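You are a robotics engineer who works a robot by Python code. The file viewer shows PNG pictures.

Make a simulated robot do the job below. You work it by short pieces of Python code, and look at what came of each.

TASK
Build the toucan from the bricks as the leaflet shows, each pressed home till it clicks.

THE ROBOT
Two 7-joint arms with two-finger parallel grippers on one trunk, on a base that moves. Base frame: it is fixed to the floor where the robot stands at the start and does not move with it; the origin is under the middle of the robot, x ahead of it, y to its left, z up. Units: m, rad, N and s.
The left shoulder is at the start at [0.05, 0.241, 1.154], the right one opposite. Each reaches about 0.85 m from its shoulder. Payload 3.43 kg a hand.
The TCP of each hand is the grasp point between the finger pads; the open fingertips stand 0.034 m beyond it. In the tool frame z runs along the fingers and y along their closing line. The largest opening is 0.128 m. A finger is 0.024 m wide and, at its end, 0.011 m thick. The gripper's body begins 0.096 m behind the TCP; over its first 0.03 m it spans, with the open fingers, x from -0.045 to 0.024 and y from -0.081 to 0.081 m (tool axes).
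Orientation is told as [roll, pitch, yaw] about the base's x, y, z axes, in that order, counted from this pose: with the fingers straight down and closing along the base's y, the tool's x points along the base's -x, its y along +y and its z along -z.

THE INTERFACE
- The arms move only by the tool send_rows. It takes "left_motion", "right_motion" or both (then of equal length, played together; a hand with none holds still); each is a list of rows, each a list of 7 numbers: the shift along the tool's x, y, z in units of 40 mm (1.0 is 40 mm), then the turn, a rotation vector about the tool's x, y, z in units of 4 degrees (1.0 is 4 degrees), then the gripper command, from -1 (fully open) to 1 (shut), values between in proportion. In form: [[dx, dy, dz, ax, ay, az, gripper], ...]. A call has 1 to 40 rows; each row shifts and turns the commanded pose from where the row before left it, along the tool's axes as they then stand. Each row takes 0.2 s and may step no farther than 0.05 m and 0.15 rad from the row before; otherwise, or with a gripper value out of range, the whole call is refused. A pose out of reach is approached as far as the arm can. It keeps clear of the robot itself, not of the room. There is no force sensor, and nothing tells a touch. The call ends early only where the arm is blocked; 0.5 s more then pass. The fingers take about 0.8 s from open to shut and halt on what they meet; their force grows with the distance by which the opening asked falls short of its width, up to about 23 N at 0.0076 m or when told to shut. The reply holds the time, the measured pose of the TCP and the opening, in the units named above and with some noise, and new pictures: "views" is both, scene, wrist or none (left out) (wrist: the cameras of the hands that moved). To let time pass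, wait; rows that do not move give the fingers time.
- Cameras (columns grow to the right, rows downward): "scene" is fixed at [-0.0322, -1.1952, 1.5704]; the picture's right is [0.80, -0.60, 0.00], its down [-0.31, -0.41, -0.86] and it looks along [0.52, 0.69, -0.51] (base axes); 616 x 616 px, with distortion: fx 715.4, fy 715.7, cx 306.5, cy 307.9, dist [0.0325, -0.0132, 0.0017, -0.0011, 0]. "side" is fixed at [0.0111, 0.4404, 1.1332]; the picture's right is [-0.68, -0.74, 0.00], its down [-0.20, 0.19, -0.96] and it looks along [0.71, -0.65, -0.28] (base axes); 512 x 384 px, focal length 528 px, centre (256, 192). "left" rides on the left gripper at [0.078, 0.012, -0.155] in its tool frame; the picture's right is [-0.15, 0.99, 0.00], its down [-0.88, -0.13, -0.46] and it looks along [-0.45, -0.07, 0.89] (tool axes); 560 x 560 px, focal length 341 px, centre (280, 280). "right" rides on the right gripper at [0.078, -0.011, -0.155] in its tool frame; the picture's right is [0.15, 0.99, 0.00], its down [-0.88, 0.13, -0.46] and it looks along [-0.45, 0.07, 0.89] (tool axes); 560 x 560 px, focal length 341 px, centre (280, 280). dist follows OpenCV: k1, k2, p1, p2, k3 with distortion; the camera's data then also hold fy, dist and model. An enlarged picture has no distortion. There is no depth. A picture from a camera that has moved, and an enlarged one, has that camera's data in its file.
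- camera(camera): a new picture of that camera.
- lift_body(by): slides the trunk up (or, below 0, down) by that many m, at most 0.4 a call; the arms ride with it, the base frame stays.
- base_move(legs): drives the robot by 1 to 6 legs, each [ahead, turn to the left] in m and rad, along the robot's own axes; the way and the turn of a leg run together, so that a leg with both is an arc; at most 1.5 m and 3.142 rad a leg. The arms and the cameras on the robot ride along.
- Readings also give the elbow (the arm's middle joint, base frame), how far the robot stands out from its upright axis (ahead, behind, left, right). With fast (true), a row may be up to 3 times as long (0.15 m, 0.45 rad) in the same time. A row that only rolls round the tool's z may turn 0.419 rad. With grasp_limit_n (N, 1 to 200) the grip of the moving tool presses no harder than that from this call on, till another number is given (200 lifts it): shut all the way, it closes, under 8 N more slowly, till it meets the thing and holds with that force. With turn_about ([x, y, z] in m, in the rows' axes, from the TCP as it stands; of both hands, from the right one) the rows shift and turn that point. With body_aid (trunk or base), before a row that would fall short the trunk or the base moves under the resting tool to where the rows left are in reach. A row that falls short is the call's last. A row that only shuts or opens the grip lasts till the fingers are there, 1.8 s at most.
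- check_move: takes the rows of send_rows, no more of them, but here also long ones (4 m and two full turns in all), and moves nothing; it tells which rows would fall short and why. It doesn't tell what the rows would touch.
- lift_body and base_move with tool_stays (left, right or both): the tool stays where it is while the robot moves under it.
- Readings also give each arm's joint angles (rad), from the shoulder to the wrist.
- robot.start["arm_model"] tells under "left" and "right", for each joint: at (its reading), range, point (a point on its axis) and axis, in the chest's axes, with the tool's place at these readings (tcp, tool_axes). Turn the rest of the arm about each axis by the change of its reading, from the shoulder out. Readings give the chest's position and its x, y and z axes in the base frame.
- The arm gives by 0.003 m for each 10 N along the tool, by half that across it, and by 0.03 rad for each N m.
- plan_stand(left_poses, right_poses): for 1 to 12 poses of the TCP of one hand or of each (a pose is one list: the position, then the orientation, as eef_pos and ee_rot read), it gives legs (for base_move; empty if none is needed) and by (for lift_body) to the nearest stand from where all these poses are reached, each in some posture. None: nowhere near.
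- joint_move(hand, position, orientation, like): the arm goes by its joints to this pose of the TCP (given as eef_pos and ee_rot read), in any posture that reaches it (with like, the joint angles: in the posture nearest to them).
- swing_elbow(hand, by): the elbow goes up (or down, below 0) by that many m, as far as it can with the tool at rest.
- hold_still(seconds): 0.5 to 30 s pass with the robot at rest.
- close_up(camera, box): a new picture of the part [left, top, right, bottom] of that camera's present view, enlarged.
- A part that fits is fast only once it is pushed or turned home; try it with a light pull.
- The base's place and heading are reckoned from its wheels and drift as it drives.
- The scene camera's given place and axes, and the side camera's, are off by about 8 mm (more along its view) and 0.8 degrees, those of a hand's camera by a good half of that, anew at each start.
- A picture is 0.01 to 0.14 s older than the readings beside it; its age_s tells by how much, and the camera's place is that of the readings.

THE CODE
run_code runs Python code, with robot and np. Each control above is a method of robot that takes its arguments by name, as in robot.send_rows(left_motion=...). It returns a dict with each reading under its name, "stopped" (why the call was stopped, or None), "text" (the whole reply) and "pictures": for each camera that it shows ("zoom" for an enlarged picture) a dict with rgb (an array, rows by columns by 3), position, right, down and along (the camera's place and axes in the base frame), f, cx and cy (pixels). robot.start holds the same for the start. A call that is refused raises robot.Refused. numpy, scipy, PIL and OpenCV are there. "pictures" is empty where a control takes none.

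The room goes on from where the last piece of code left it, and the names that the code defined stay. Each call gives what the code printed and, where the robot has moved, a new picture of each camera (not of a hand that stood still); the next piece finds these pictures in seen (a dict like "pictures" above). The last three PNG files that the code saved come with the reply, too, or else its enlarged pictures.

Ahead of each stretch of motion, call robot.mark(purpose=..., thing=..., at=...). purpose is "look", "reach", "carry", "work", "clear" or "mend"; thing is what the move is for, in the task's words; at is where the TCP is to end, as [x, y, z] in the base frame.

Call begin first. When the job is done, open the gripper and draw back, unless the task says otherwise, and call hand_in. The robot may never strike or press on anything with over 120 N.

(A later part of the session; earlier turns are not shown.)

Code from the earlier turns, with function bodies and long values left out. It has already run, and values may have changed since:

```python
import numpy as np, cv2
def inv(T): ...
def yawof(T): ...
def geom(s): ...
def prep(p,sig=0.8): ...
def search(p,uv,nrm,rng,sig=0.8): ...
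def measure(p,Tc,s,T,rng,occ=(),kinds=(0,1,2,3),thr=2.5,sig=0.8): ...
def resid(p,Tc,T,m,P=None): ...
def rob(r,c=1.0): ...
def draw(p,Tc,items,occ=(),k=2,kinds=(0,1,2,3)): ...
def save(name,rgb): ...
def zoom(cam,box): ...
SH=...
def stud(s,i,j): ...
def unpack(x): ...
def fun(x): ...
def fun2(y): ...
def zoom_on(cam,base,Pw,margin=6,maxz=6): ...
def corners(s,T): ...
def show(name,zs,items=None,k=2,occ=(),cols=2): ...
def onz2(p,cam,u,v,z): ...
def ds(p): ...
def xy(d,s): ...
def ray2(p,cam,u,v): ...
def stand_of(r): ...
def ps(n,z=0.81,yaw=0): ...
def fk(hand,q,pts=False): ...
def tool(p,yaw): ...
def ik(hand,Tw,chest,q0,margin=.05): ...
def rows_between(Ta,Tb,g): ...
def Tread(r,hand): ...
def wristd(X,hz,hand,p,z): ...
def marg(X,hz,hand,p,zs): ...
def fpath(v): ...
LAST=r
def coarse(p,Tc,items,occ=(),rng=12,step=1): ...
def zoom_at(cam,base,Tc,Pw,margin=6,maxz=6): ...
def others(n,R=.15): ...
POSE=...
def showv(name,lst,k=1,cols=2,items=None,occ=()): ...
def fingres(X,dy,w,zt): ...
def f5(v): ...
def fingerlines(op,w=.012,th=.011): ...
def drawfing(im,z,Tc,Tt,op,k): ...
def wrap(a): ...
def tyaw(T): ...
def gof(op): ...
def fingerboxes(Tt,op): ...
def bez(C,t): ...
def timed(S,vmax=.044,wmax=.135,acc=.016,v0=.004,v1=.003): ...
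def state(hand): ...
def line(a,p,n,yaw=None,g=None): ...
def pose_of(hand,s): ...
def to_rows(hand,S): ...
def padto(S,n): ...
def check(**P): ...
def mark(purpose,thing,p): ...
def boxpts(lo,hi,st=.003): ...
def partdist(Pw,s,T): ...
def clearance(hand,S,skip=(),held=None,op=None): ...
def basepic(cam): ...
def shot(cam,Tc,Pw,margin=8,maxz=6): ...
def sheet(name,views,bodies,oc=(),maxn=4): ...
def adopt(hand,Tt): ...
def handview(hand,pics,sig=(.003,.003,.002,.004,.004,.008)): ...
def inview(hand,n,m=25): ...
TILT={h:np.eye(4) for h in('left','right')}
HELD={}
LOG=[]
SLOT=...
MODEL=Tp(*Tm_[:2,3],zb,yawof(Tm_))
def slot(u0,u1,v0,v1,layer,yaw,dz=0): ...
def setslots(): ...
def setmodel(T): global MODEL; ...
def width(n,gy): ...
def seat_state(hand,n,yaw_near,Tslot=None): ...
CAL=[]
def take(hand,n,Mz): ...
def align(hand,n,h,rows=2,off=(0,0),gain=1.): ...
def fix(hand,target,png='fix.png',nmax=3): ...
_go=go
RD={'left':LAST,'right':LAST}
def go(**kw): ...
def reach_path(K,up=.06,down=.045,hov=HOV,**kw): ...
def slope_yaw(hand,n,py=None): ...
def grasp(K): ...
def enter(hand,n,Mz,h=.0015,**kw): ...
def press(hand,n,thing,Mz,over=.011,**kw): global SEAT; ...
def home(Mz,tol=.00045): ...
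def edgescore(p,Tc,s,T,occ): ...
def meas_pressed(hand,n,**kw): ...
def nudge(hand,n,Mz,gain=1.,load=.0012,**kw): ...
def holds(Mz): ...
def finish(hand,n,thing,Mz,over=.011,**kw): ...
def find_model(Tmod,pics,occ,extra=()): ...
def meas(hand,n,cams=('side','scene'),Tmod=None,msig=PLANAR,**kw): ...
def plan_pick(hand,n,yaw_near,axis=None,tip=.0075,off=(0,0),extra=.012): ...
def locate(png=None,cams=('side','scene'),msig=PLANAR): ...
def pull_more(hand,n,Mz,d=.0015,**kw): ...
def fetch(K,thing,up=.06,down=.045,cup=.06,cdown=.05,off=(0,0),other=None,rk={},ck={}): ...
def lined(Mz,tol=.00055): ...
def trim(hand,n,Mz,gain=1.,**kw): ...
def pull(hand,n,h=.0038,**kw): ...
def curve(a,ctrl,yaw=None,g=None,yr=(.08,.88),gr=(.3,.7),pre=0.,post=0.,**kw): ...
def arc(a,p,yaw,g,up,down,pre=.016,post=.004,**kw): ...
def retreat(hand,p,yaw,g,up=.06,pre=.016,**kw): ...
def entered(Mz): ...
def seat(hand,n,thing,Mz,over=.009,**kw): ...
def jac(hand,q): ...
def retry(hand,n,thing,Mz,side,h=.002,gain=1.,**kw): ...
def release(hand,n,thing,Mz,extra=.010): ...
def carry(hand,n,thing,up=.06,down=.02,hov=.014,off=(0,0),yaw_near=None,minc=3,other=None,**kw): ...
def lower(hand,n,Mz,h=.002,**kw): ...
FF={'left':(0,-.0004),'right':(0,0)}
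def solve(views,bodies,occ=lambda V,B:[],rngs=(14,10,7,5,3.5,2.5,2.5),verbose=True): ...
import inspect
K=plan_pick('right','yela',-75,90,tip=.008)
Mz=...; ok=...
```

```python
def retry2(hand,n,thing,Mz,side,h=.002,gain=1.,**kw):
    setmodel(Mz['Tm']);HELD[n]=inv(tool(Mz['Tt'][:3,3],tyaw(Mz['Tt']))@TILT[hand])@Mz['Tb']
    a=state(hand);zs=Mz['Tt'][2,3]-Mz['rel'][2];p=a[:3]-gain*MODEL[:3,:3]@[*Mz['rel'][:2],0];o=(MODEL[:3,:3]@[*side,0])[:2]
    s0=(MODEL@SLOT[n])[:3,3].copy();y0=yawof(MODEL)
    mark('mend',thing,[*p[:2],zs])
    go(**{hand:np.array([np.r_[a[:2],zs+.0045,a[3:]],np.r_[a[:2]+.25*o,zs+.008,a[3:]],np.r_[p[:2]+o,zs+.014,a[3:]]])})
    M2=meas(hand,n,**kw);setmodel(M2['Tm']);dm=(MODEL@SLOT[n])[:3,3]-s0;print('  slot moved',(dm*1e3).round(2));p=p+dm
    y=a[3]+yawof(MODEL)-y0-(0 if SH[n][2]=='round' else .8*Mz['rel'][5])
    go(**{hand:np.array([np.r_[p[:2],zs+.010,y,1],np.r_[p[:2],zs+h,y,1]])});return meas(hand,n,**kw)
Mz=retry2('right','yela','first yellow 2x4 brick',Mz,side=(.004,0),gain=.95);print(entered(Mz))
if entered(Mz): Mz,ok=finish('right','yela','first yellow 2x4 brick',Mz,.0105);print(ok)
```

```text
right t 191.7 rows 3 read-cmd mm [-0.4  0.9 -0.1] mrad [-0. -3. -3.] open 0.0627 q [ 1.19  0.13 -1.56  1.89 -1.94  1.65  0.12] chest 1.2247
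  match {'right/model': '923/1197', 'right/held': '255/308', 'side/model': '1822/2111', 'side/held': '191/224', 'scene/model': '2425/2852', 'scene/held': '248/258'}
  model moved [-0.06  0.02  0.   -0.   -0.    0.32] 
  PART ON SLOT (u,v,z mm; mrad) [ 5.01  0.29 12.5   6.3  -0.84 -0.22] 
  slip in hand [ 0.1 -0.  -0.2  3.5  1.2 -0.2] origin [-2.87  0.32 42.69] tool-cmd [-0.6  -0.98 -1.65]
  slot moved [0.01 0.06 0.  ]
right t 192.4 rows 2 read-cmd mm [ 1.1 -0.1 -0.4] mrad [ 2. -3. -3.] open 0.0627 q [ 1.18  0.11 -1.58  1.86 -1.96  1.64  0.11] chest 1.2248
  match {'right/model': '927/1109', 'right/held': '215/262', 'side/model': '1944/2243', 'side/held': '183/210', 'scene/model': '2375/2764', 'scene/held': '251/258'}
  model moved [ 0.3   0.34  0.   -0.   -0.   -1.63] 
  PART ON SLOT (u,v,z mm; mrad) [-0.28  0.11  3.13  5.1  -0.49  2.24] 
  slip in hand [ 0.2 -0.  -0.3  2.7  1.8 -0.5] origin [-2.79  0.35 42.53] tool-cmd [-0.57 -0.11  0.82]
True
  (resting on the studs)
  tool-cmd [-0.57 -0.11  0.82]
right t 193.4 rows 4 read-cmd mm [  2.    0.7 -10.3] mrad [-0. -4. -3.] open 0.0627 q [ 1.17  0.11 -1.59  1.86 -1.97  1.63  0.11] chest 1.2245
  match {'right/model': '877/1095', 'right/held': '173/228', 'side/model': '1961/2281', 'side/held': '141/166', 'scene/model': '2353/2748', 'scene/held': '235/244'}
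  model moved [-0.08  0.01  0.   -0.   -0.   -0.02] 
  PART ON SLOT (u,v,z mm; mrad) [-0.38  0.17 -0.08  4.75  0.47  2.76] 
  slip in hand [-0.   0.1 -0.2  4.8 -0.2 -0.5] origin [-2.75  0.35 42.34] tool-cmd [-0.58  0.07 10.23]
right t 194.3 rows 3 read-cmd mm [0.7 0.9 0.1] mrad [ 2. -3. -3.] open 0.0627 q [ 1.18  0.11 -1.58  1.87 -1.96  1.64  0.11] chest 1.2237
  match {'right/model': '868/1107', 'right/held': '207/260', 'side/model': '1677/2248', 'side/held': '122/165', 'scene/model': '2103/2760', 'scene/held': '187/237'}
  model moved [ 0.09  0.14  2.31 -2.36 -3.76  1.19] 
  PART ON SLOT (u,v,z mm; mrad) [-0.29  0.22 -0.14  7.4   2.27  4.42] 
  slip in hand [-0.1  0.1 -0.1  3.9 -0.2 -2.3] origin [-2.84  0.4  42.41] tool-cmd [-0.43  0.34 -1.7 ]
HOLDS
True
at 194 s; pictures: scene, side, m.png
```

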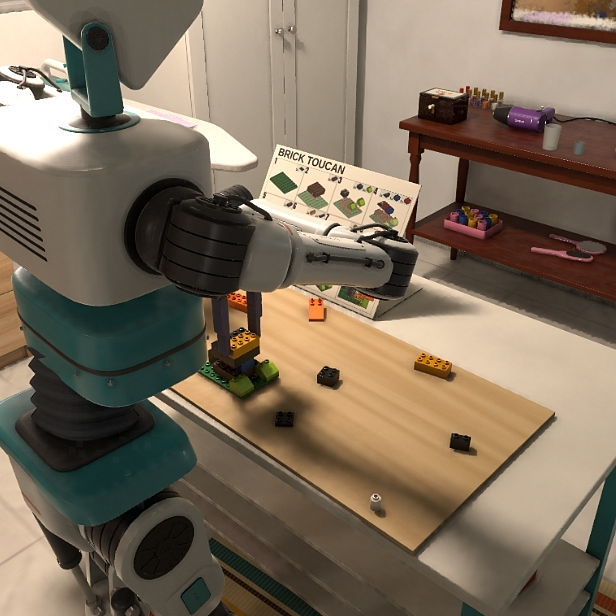

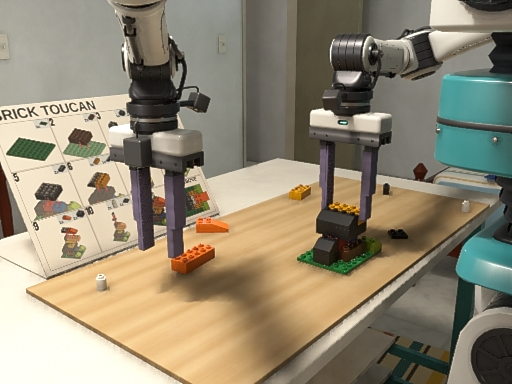

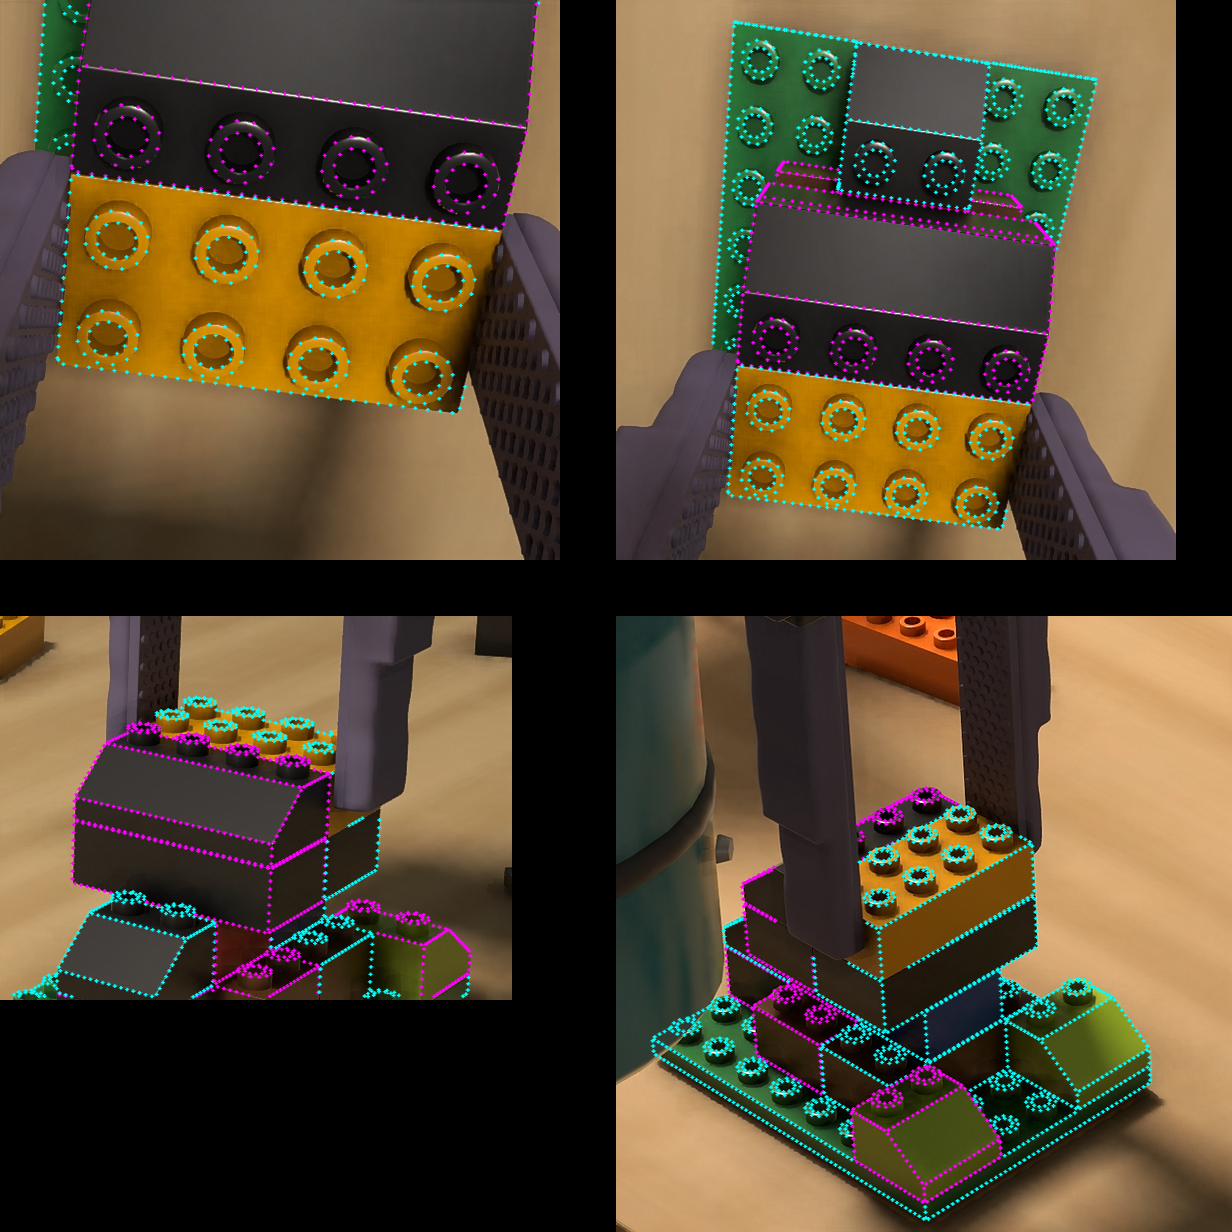

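```python
release('right','yela','first yellow 2x4 brick',Mz)
K=plan_pick('right','yelb',-75,0,tip=.008,off=(-.008,0));print(K,np.degrees(K['yaw']),np.degrees(yawof(POSE['yelb'])))
S=reach_path(K,up=.04,down=.05);print(check(right=S))
```

```text
located: moved [ 0.17  0.15  0.   -0.   -0.    0.24] at [ 0.4996 -0.3176] [[1455, 1697], [1443, 1668]]
{'n': 'yelb', 'hand': 'right', 'p': array([ 0.8399, -0.4499,  0.8134]), 'yaw': np.float64(-1.2028017460489204), 'g': 0.32222772269880007, 'w': np.float64(0.03137742574727679)} -68.91546363956938 -68.91546363956938
right yelb 13 turn 12 path {'bk24a': (10.0, 0), 'bk24b': (9.4, 0), 'yela': (5.1, 1), 'bksl4': (5.5, 0), 'yelb': (12.0, 13)}
   at grasp {'yelb': (6.3, 0)}
every row is in reach
at 196 s; pictures: scene, right, side, 977_zoom.png, 978_zoom.png
```

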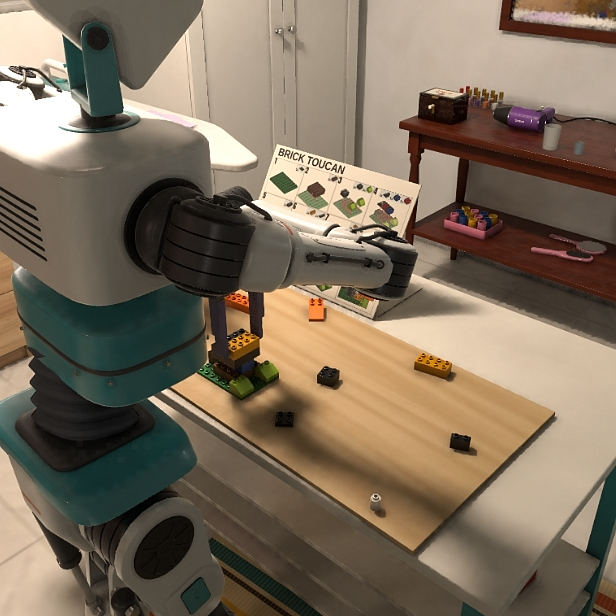

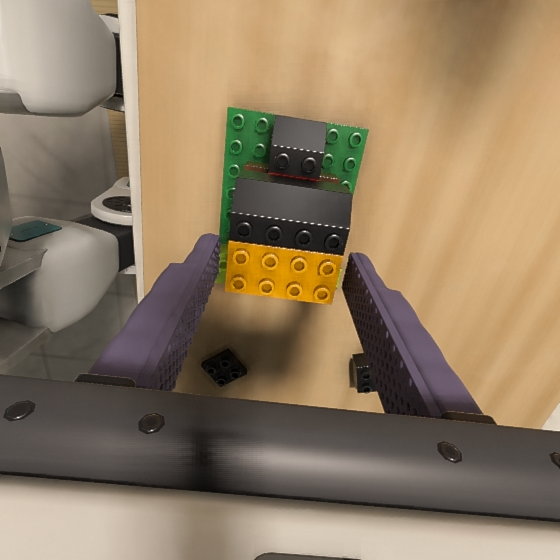

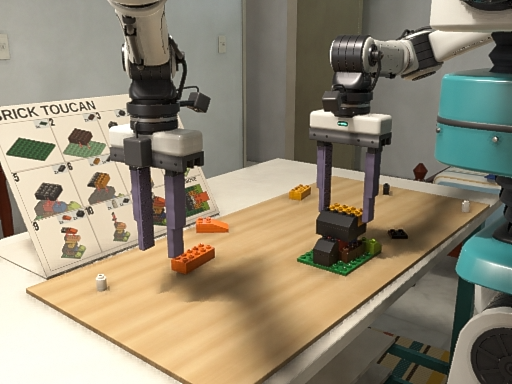

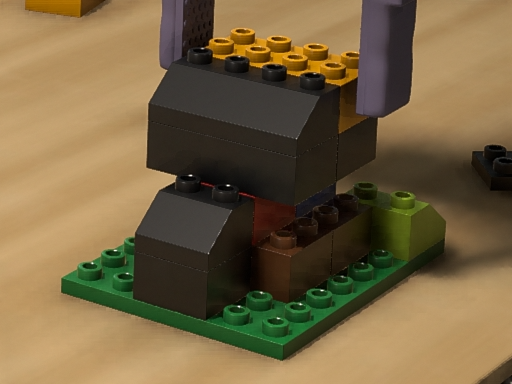

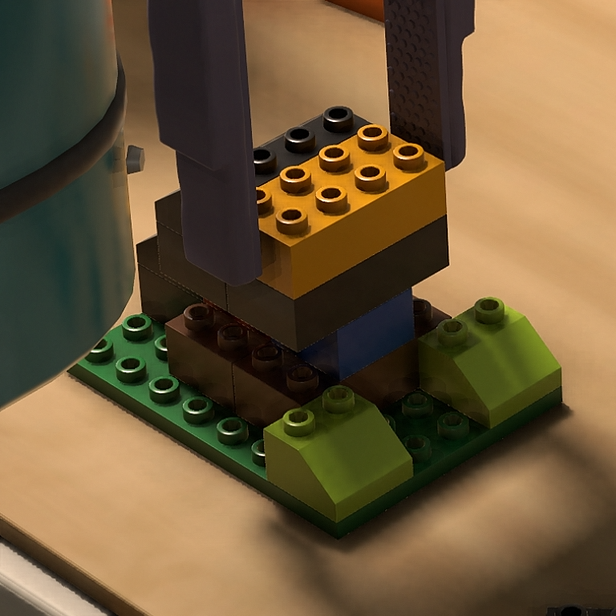

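```python
Mz=fetch(K,'second yellow 2x4 brick',up=.045,down=.05,cup=.10,cdown=.02,off=(.005,0))
```

```text
right yelb 13 turn 12 path {'bk24a': (10.0, 0), 'bk24b': (9.4, 0), 'yela': (5.4, 0), 'bksl4': (5.5, 0), 'yelb': (12.0, 13)}
   at grasp {'yelb': (6.3, 0)}
right t 198.6 rows 13 read-cmd mm [-3.4 -0.3  0.3] mrad [ 2. -1.  3.] open 0.0437 q [ 1.24  0.4  -1.49  1.02 -1.8   1.38 -1.21] chest 1.2239
  match {'right/yelb': '242/309'}
  tool seen-cmd mm [-2.89 -1.01  0.32] mrad [-0.1  0.5  4.4]
right t 200.6 rows 1 read-cmd mm [4.9 1.6 1.1] mrad [ 1.  1. -8.] open 0.0306 q [ 1.21  0.36 -1.5   0.96 -1.81  1.33 -1.23] chest 1.2239
15 every row is in reach {'yela': (9.8, 15), 'bksl4': (9.8, 15)} turn -12
right t 204.0 rows 15 read-cmd mm [ 1.6 -0.6  0.7] mrad [ 1. -3. -7.] open 0.0305 q [ 1.23  0.1  -1.54  1.9  -1.9   1.67  0.14] chest 1.2257
  match {'right/model': '1053/1263', 'right/held': '239/293', 'side/model': '1690/1981', 'side/held': '163/196', 'scene/model': '2589/3055', 'scene/held': '205/227'}
  model moved [-0.02  0.03  0.   -0.   -0.   -0.19] 
  PART ON SLOT (u,v,z mm; mrad) [ 7.08 -0.78 14.94  0.67 -0.45 16.07] 
  slip in hand [ -2.5   0.4  -1.2   2.7  -3.  -11.6] origin [-10.65   0.37  40.76] tool-cmd [-1.37  0.27 -0.27]
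at 204 s; pictures: scene, right, side, fix.png, m.png
```

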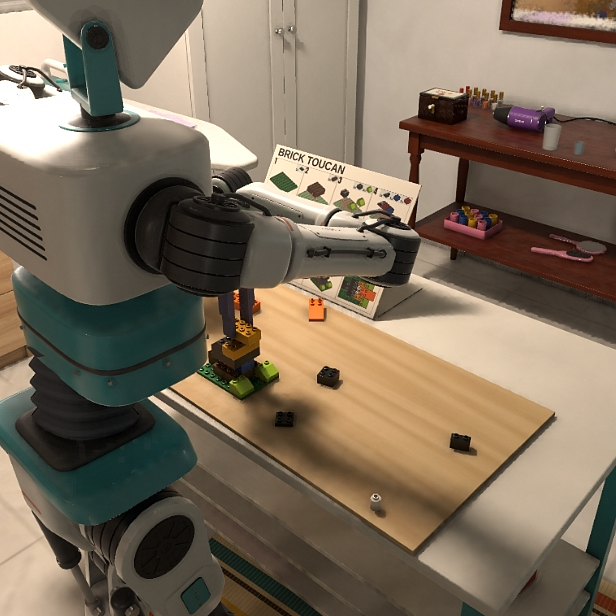

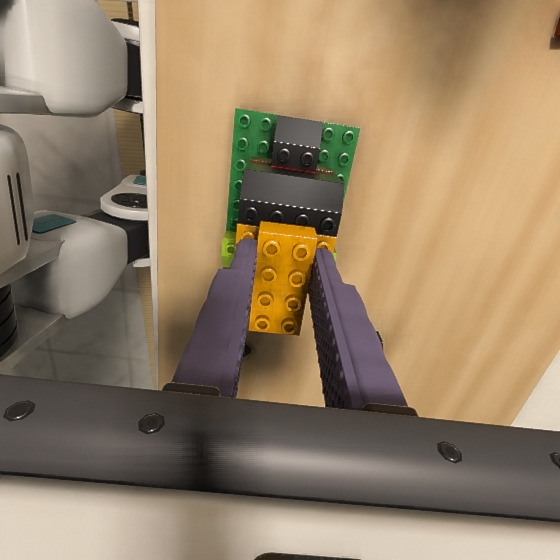

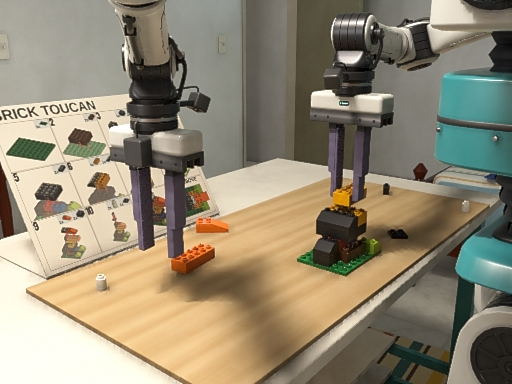

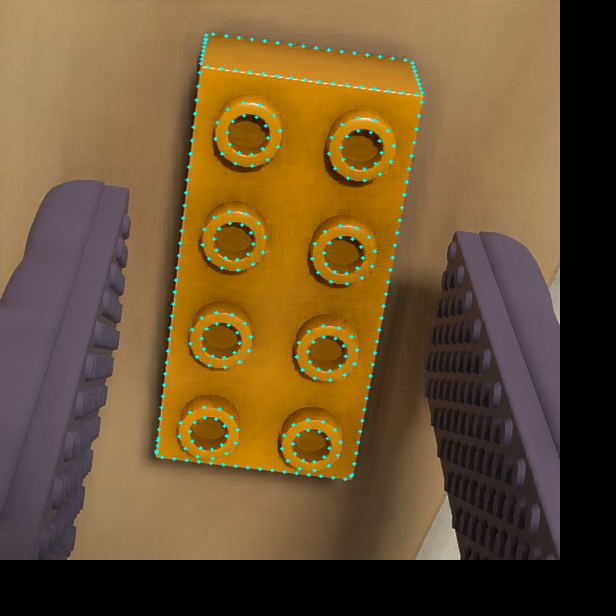

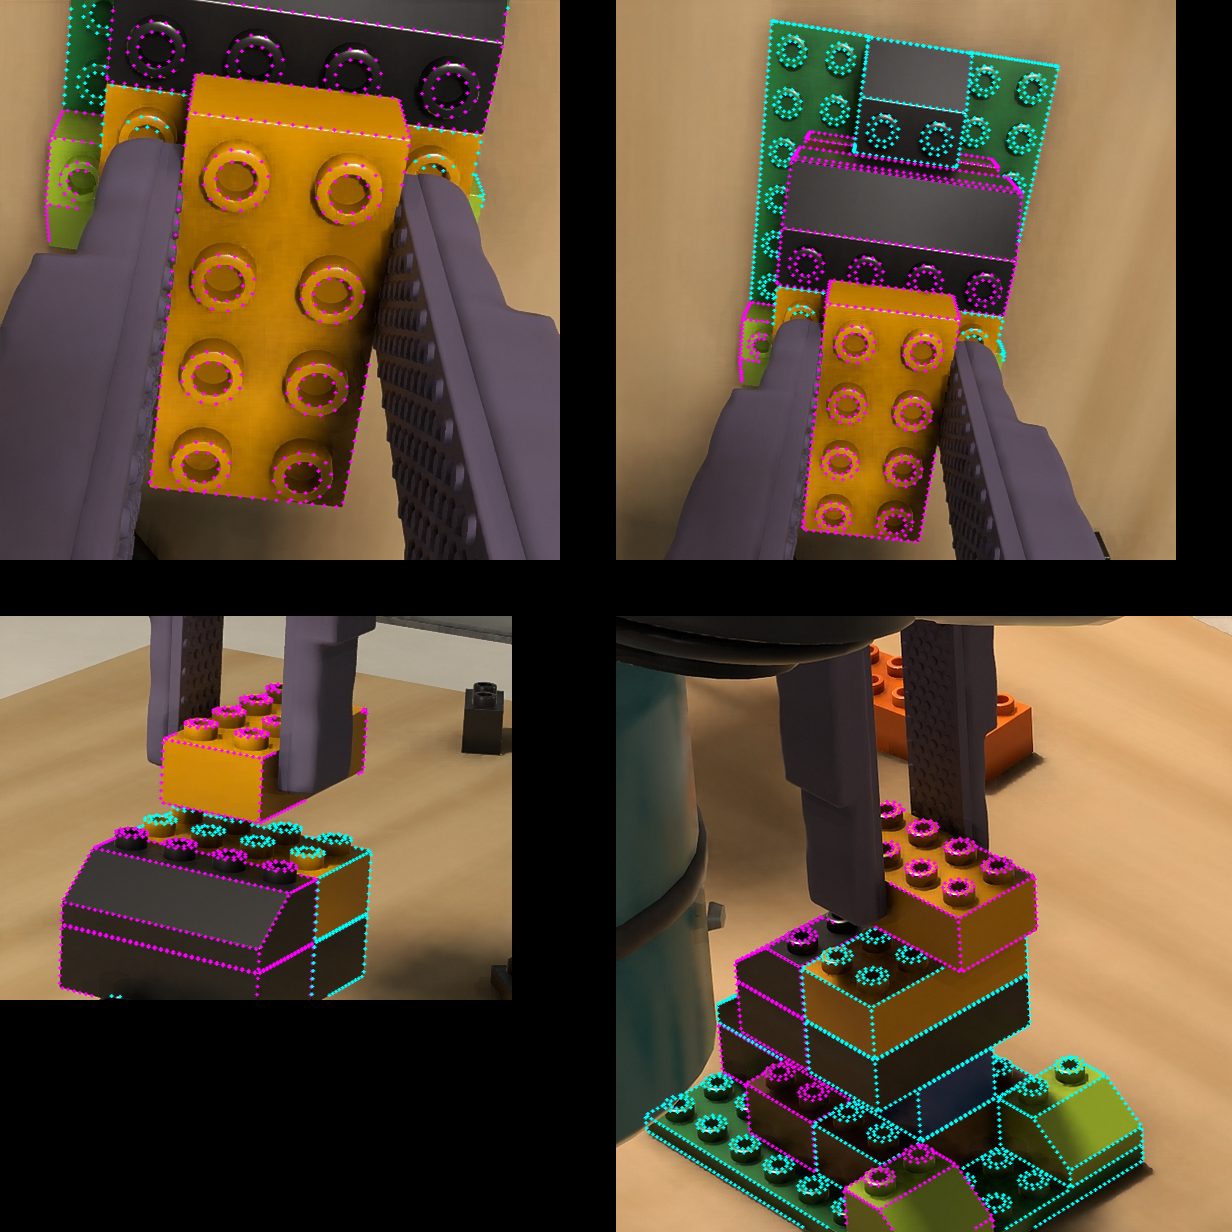

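```python
FF['right']=(0,.00035)
Mz,ok=seat('right','yelb','second yellow 2x4 brick',Mz,over=.010);print(ok)
```

```text
tool seen-cmd mm [ 0.48 -1.31  0.27] mrad [-3.3  2.6 -4.3]
right t 204.8 rows 2 read-cmd mm [ 0.8  1.5 -2.2] mrad [ 4.  3. -0.] open 0.0305 q [ 1.21  0.09 -1.56  1.86 -1.92  1.65  0.14] chest 1.2258
  match {'right/model': '854/1078', 'right/held': '226/293', 'side/model': '1711/1997', 'side/held': '162/194', 'scene/model': '2494/2990', 'scene/held': '195/229'}
  model moved [ 0.08 -0.01  0.   -0.   -0.   -0.1 ] 
  PART ON SLOT (u,v,z mm; mrad) [-1.11  1.18  4.15  0.77 -2.89  0.56] 
  slip in hand [-0.1  0.   0.1  2.5 -1.8 -0.7] origin [-10.71   0.41  40.89] tool-cmd [0.6  1.34 2.25]
NOT ENTERED
False
at 205 s; pictures: scene, right, side, m.png
```

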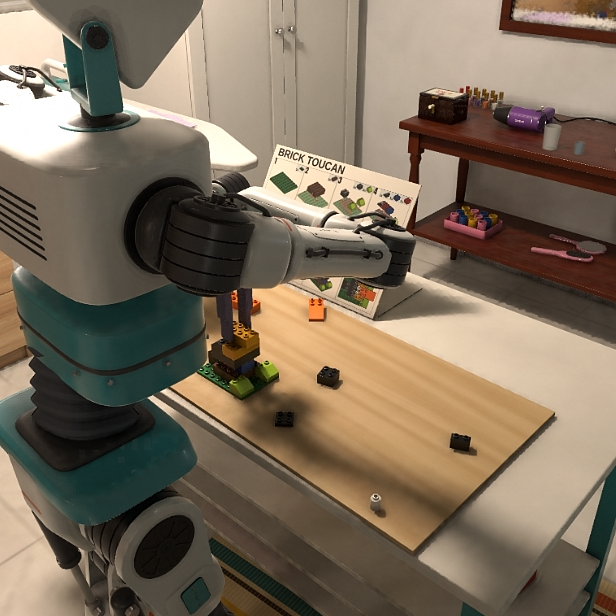

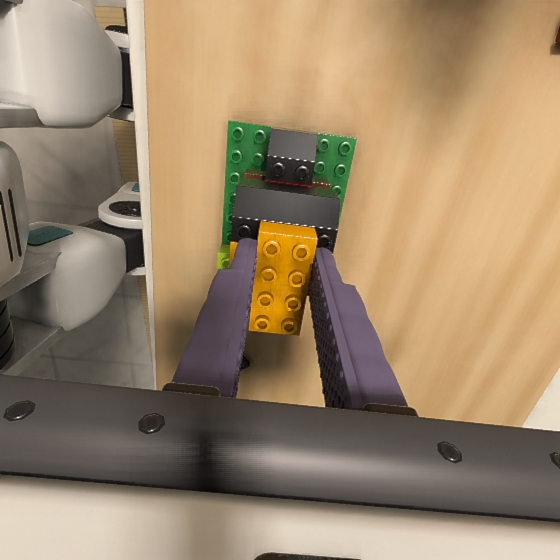

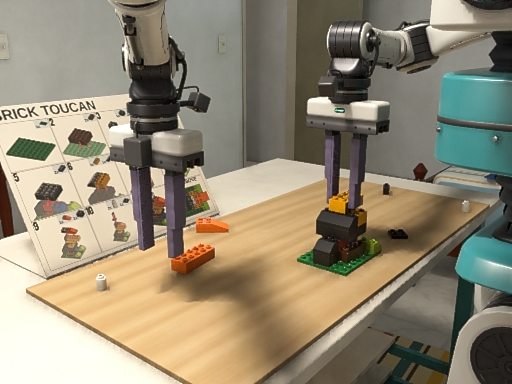

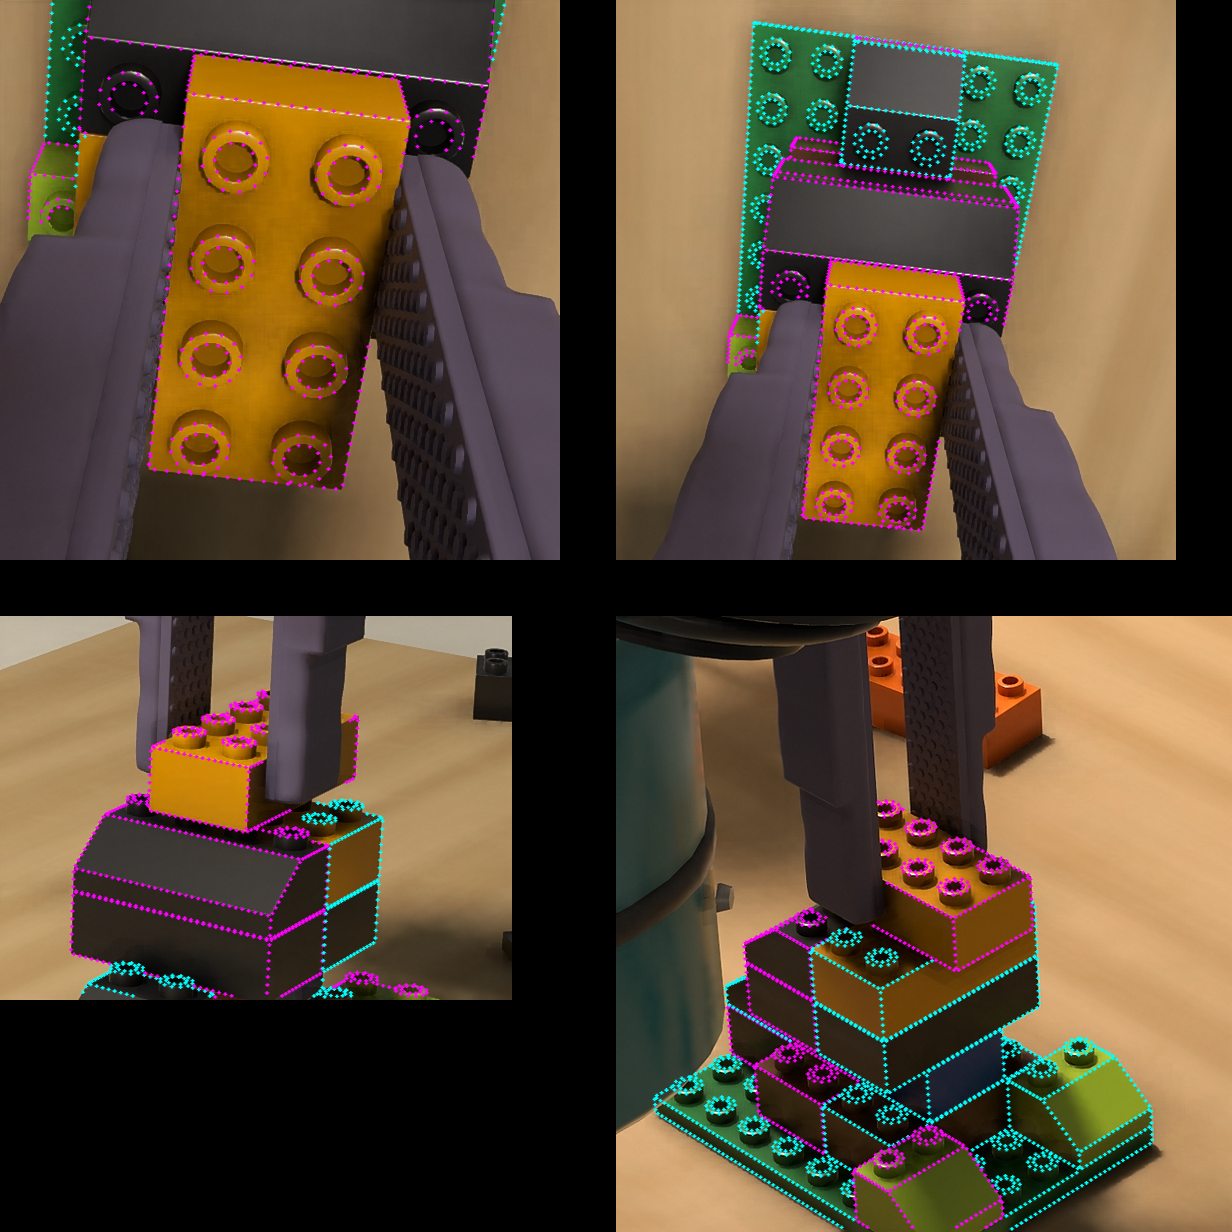

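```python
Mz=retry2('right','yelb','second yellow 2x4 brick',Mz,side=(.004,0),gain=.9);print(entered(Mz))
if entered(Mz): Mz,ok=finish('right','yelb','second yellow 2x4 brick',Mz,.010);print(ok)
```

```text
right t 205.7 rows 3 read-cmd mm [ 2.7 -0.  -1. ] mrad [ 1. -3. -0.] open 0.0305 q [ 1.23  0.09 -1.54  1.89 -1.9   1.67  0.16] chest 1.2257
  match {'right/model': '944/1202', 'right/held': '232/293', 'side/model': '1669/1958', 'side/held': '169/195', 'scene/model': '2564/3042', 'scene/held': '210/229'}
  model moved [-0.08  0.01  0.   -0.   -0.    0.26] 
  PART ON SLOT (u,v,z mm; mrad) [ 3.4  -1.15 14.16  2.59 -4.34 -1.37] 
  slip in hand [ 0.  -0.   0.2  2.3 -3.2  0.1] origin [-10.86   0.42  41.1 ] tool-cmd [-0.78  1.74  0.4 ]
  slot moved [0.01 0.08 0.  ]
right t 206.4 rows 2 read-cmd mm [ 4.7  0.7 -2.1] mrad [-1. -3. -2.] open 0.0305 q [ 1.21  0.08 -1.57  1.86 -1.92  1.65  0.15] chest 1.2259
  match {'right/model': '888/1035', 'right/held': '229/293', 'side/model': '1699/1999', 'side/held': '162/195', 'scene/model': '2501/2979', 'scene/held': '218/229'}
  model moved [ 0.01  0.    0.   -0.   -0.   -0.09] 
  PART ON SLOT (u,v,z mm; mrad) [-1.48 -0.76  4.35  2.31 -3.81 -1.88] 
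  slip in hand [ 0.1 -0.  -0.1  2.  -1.6  1.5] origin [-10.68   0.39  40.76] tool-cmd [-0.46  2.47  2.23]
False
at 206 s; pictures: scene, side, m.png
```

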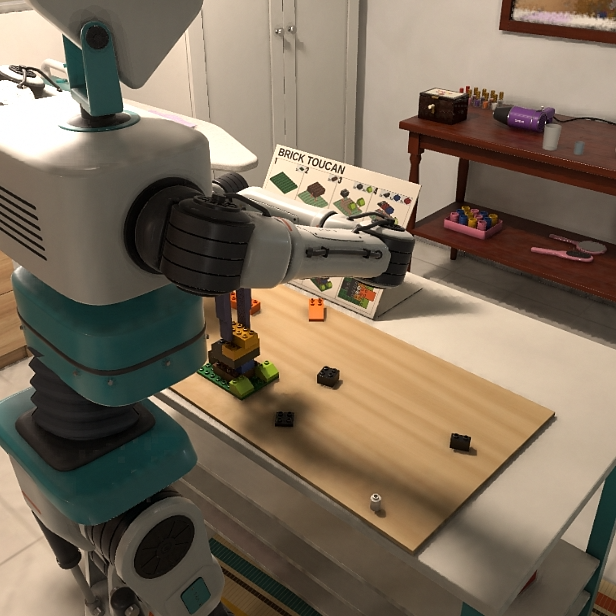

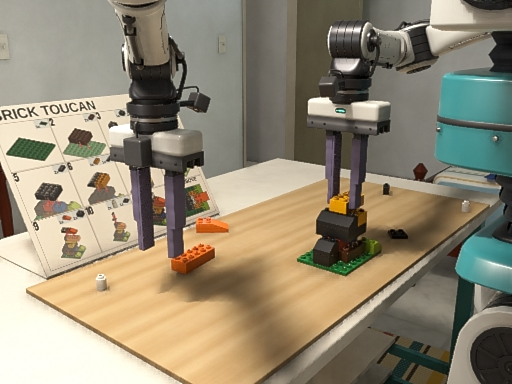

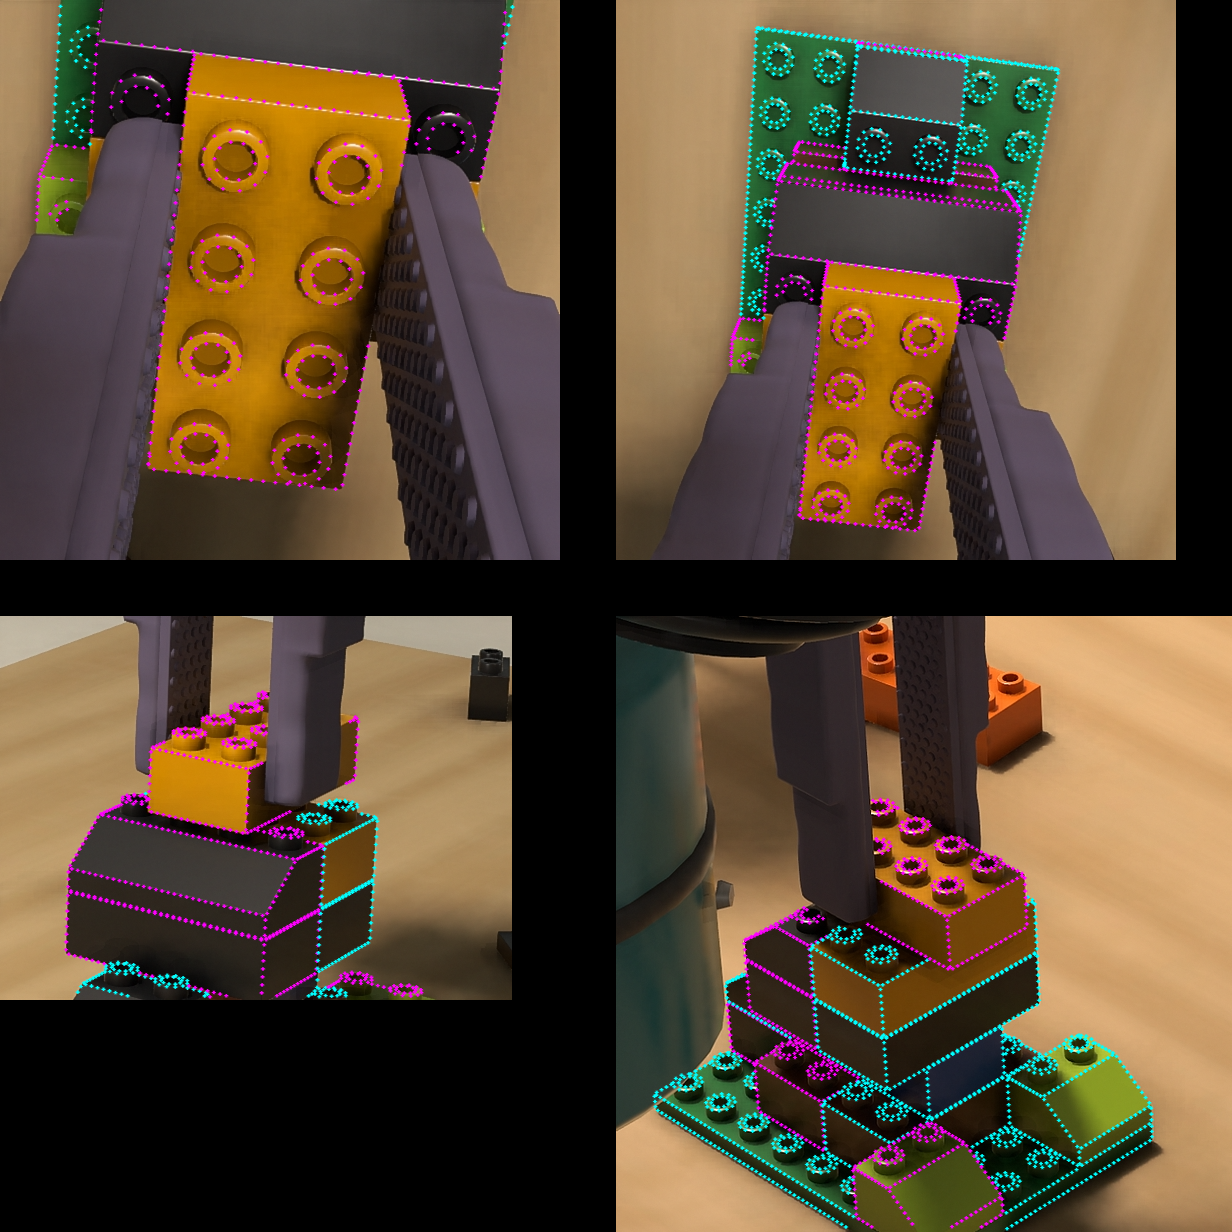

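```python
DUP={'right':np.array([.0002,.0008,0]),'left':np.zeros(3)}
def retry3(hand,n,thing,Mz,side,h=.002,**kw):
    setmodel(Mz['Tm']);HELD[n]=inv(tool(Mz['Tt'][:3,3],tyaw(Mz['Tt']))@TILT[hand])@Mz['Tb']
    a=state(hand);zs=Mz['Tt'][2,3]-Mz['rel'][2];p=a[:3]-MODEL[:3,:3]@[*Mz['rel'][:2],0];o=(MODEL[:3,:3]@[*side,0])[:2]
    mark('mend',thing,[*p[:2],zs]);y=a[3]-(0 if SH[n][2]=='round' else .8*Mz['rel'][5])
    go(**{hand:np.array([np.r_[a[:2],zs+.0045,a[3:]],np.r_[a[:2]+.25*o,zs+.008,a[3:]],np.r_[p[:2]+o,zs+.014,y,1]])})
    M2=meas(hand,n,**kw);setmodel(M2['Tm']);a=state(hand);p=a[:3]-MODEL[:3,:3]@[*M2['rel'][:2],0]-DUP[hand]
    go(**{hand:np.array([np.r_[p[:2],zs+.010,y,1],np.r_[p[:2],zs+h,y,1]])});return meas(hand,n,**kw)
Mz=retry3('right','yelb','second yellow 2x4 brick',Mz,side=(.004,0));print(entered(Mz))
if entered(Mz): Mz,ok=finish('right','yelb','second yellow 2x4 brick',Mz,.010);print(ok)
```

```text
right t 207.4 rows 3 read-cmd mm [2.  2.6 0.6] mrad [ 1. -1. -1.] open 0.0305 q [ 1.23  0.1  -1.55  1.88 -1.9   1.66  0.15] chest 1.2257
  match {'right/model': '955/1219', 'right/held': '234/293', 'side/model': '1688/1964', 'side/held': '171/195', 'scene/model': '2591/3069', 'scene/held': '204/229'}
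  model moved [ 0.    0.    0.   -0.   -0.   -0.08] 
  PART ON SLOT (u,v,z mm; mrad) [ 4.57  1.32 13.37  4.5  -1.28 -2.34] 
  slip in hand [-0.1  0.   0.2  2.5 -0.6  0.4] origin [-10.83   0.44  41.  ] tool-cmd [ 0.83  2.14 -0.37]
right t 208.1 rows 2 read-cmd mm [ 3.7  1.5 -3.2] mrad [-1. -3. -1.] open 0.0305 q [ 1.22  0.09 -1.57  1.87 -1.92  1.65  0.15] chest 1.2258
  match {'right/model': '869/1100', 'right/held': '233/293', 'side/model': '1699/1974', 'side/held': '168/195', 'scene/model': '2508/2971', 'scene/held': '199/229'}
  model moved [-0.04  0.01  0.   -0.   -0.    0.13] 
  PART ON SLOT (u,v,z mm; mrad) [ 0.7  -0.79  4.46  3.02 -5.67 -1.87] 
  slip in hand [-0.1 -0.   0.1  2.2 -0.4  0. ] origin [-10.75   0.43  40.89] tool-cmd [0.42 2.29 2.57]
False
at 208 s; pictures: scene, side, m.png
```

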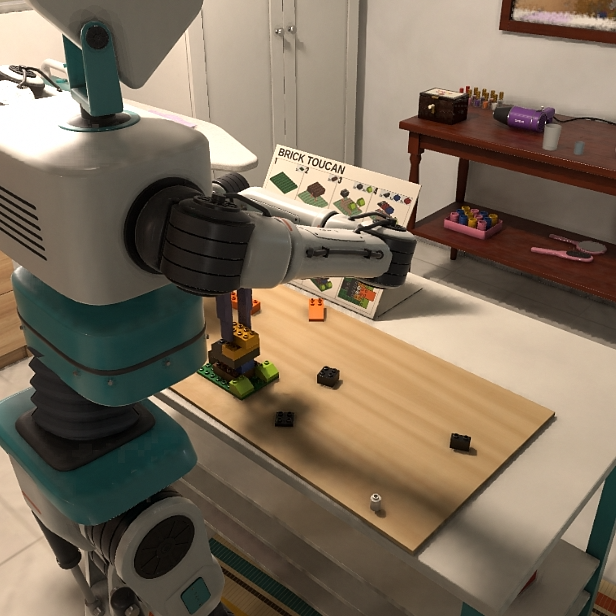

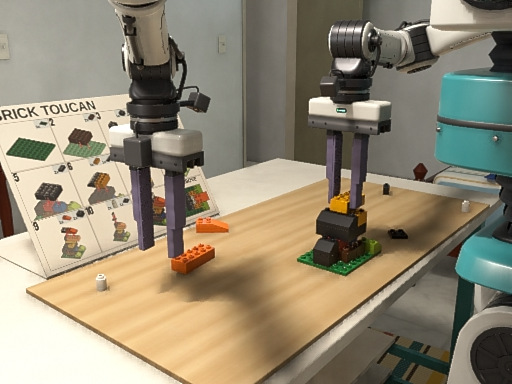

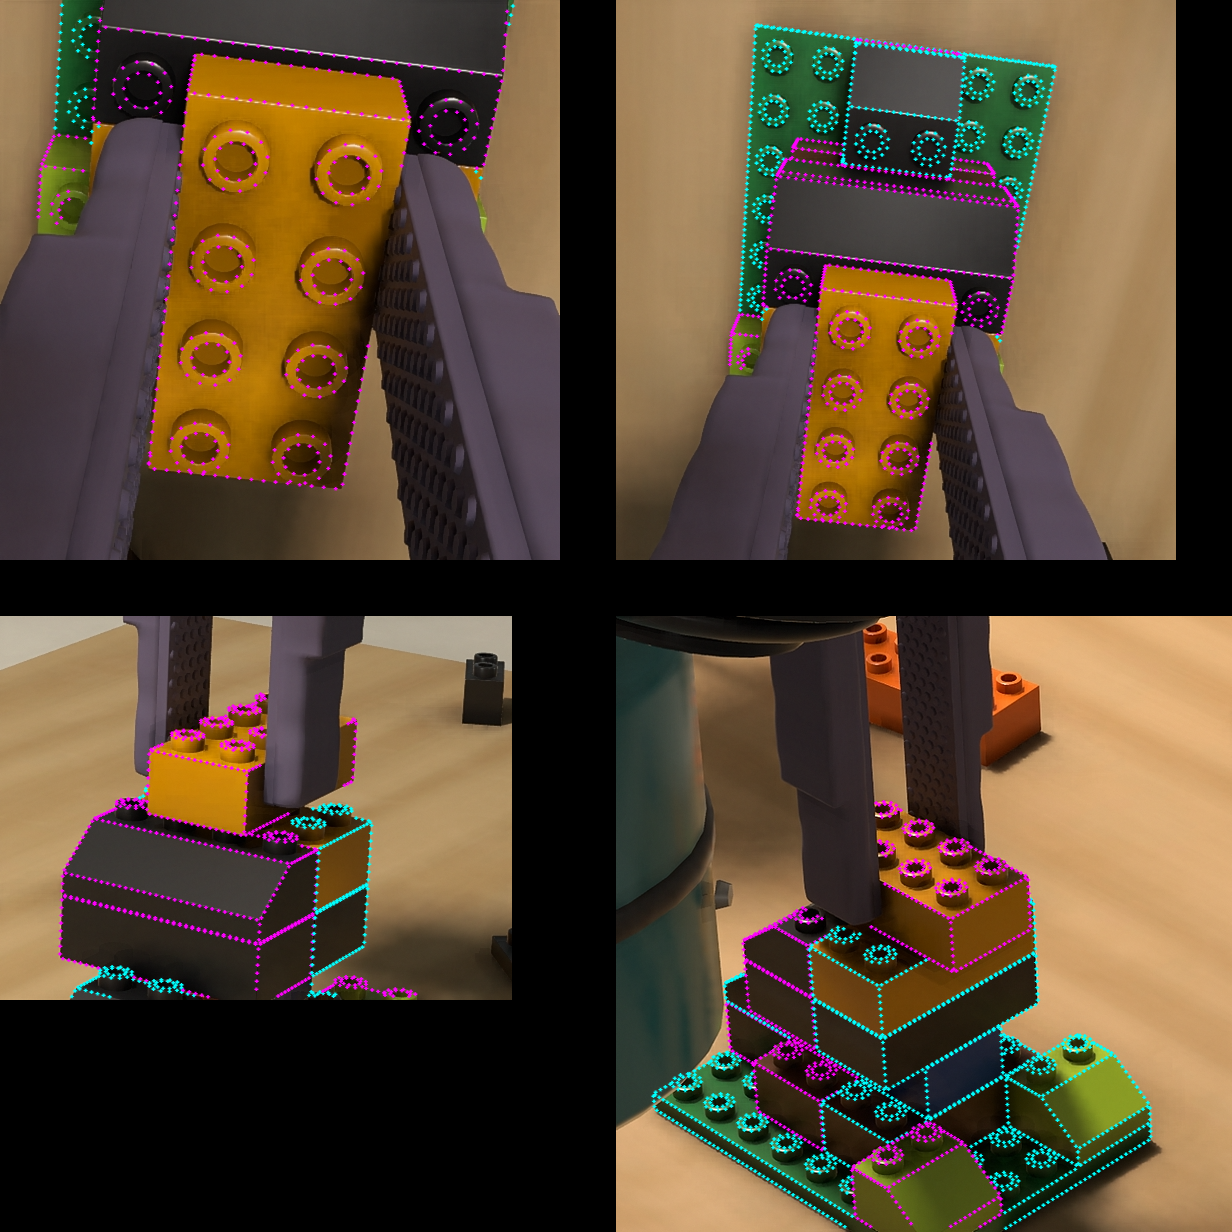

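```python
r=robot.camera(camera='side');print([k for k in r.keys()])
print(r['text'][:1500])
am=robot.start['arm_model'];print(am['right'] if not isinstance(am,str) else am[:1500])
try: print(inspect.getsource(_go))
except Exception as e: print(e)
print(len(CAL),len(LOG))
```

```text
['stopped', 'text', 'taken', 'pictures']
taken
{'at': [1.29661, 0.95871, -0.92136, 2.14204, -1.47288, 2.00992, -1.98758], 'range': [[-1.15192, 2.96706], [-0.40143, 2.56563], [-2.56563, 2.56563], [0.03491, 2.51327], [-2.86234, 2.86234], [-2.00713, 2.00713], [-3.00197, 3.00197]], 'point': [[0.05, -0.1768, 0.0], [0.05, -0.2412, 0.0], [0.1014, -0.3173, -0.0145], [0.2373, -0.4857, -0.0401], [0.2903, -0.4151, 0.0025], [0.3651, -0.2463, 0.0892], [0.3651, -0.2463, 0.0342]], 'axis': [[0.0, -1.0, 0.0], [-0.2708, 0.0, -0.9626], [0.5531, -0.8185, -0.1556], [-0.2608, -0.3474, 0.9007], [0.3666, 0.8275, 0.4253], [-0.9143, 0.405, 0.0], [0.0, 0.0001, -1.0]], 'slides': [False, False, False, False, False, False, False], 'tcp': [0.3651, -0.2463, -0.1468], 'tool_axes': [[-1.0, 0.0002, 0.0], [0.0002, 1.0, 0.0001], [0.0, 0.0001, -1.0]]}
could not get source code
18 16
at 208 s; pictures: none, as the robot has not moved
```

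```python
print(LAST['text'][:2500]);print([k for k in LAST.keys()])
for c in CAL[-6:]:
    print(c[0],(c[1][:3,3]*1e3).round(1),(c[2][:3,3]*1e3).round(1),(c[3][:3,3]*1e3).round(1))
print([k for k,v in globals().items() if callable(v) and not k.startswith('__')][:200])
```

```text
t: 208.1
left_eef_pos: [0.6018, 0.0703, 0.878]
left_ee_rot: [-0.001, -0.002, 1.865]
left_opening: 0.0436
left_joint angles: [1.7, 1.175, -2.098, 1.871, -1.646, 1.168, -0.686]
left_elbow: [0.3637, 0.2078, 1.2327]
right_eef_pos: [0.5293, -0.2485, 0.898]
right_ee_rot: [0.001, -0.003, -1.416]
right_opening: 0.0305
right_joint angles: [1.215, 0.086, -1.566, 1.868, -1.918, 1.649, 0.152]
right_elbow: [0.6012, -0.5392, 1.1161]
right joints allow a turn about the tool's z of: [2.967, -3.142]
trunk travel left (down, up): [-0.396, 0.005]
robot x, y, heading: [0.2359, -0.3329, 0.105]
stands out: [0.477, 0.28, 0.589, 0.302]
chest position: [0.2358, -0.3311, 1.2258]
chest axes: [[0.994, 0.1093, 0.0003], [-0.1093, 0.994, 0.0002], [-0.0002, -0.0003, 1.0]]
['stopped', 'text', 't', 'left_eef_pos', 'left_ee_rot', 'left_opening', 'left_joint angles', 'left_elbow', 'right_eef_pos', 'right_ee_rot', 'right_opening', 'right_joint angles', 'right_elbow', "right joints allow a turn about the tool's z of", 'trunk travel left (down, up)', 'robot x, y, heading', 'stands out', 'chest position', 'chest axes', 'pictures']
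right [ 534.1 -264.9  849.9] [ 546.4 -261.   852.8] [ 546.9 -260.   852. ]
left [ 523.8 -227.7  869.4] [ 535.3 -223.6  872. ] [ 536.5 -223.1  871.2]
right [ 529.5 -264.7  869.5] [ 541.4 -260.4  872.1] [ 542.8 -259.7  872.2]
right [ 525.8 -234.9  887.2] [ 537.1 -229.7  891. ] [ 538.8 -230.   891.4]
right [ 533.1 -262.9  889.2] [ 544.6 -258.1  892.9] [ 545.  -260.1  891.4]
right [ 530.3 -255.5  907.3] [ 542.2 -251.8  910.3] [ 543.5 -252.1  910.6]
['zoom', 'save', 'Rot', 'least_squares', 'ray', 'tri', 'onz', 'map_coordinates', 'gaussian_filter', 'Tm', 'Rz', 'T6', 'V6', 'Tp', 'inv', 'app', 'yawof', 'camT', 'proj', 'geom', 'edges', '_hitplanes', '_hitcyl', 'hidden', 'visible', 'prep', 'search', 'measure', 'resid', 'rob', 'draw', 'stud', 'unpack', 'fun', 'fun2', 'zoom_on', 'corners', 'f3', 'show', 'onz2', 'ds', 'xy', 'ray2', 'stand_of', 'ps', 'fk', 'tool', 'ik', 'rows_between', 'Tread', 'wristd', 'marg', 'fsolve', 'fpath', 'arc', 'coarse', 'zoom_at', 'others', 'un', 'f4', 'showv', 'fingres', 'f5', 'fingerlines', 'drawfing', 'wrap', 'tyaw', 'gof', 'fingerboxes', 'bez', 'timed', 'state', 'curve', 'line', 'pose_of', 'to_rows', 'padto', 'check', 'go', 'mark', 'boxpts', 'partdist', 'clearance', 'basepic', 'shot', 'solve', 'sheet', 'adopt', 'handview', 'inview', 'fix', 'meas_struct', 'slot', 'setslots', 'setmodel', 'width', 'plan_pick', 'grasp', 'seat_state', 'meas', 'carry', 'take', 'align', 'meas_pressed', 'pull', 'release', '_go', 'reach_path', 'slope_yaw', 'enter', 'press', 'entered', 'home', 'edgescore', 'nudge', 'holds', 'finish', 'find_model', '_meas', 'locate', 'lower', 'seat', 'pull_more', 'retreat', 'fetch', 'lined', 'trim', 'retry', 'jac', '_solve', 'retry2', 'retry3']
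at 208 s; pictures: none, as the robot has not moved
```

```python
def jq(r,hand): return np.array(r[hand+'_joint angles']),np.array(r['chest position']),np.array(r['chest axes'])[0]
hand,n,thing='right','yelb','second yellow 2x4 brick'
print(jq(LAST,hand))
setmodel(Mz['Tm']);HELD[n]=inv(tool(Mz['Tt'][:3,3],tyaw(Mz['Tt']))@TILT[hand])@Mz['Tb']
a=state(hand);zs=Mz['Tt'][2,3]-Mz['rel'][2];p=a[:3]-.6*MODEL[:3,:3]@[*Mz['rel'][:2],0]
mark('mend',thing,[*p[:2],zs])
r=go(right=np.array([np.r_[a[:2],zs+.0045,a[3:]],np.r_[p[:2],zs+.0075,a[3:]]]));print(jq(r,hand))
M1=meas(hand,n)
r=robot.hold_still(seconds=1.);RD['left']=RD['right']=r;print(r['t'],jq(r,hand),r['right_eef_pos'])
M2=meas(hand,n)
```

```text
(array([ 1.215,  0.086, -1.566,  1.868, -1.918,  1.649,  0.152]), array([ 0.2358, -0.3311,  1.2258]), array([0.994 , 0.1093, 0.0003]))
right t 208.8 rows 2 read-cmd mm [2.9 0.5 1.3] mrad [ 1. -3. -1.] open 0.0305 q [ 1.22  0.09 -1.56  1.87 -1.91  1.66  0.16] chest 1.2257
(array([ 1.22 ,  0.086, -1.56 ,  1.871, -1.909,  1.655,  0.155]), array([ 0.236 , -0.3309,  1.2257]), array([0.994 , 0.1094, 0.    ]))
  match {'right/model': '928/1107', 'right/held': '231/293', 'side/model': '1685/1978', 'side/held': '175/195', 'scene/model': '2500/2991', 'scene/held': '204/229'}
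  model moved [ 0.01 -0.01  0.   -0.   -0.   -0.09] 
  PART ON SLOT (u,v,z mm; mrad) [ 0.71 -0.99  6.48  3.85 -1.57 -3.26] 
  slip in hand [ 0.  -0.  -0.1  2.3  1.5  0.9] origin [-10.74   0.43  40.83] tool-cmd [-0.16  1.57 -1.04]
209.8 (array([ 1.22 ,  0.086, -1.56 ,  1.871, -1.909,  1.655,  0.155]), array([ 0.2361, -0.3309,  1.2257]), array([0.994 , 0.1094, 0.    ])) [0.5289, -0.2489, 0.8992]
  match {'right/model': '887/1113', 'right/held': '234/293', 'side/model': '1696/1989', 'side/held': '163/194', 'scene/model': '2536/2997', 'scene/held': '194/229'}
  model moved [-0.02 -0.    0.   -0.    0.    0.  ] 
  PART ON SLOT (u,v,z mm; mrad) [ 0.34 -1.04  7.36  3.58 -2.46 -2.52] 
  slip in hand [-0.1 -0.  -0.1  2.8  3.4  0.6] origin [-10.73   0.41  40.83] tool-cmd [-0.27  2.07 -0.19]
at 210 s; pictures: scene, right, side, m.png
```

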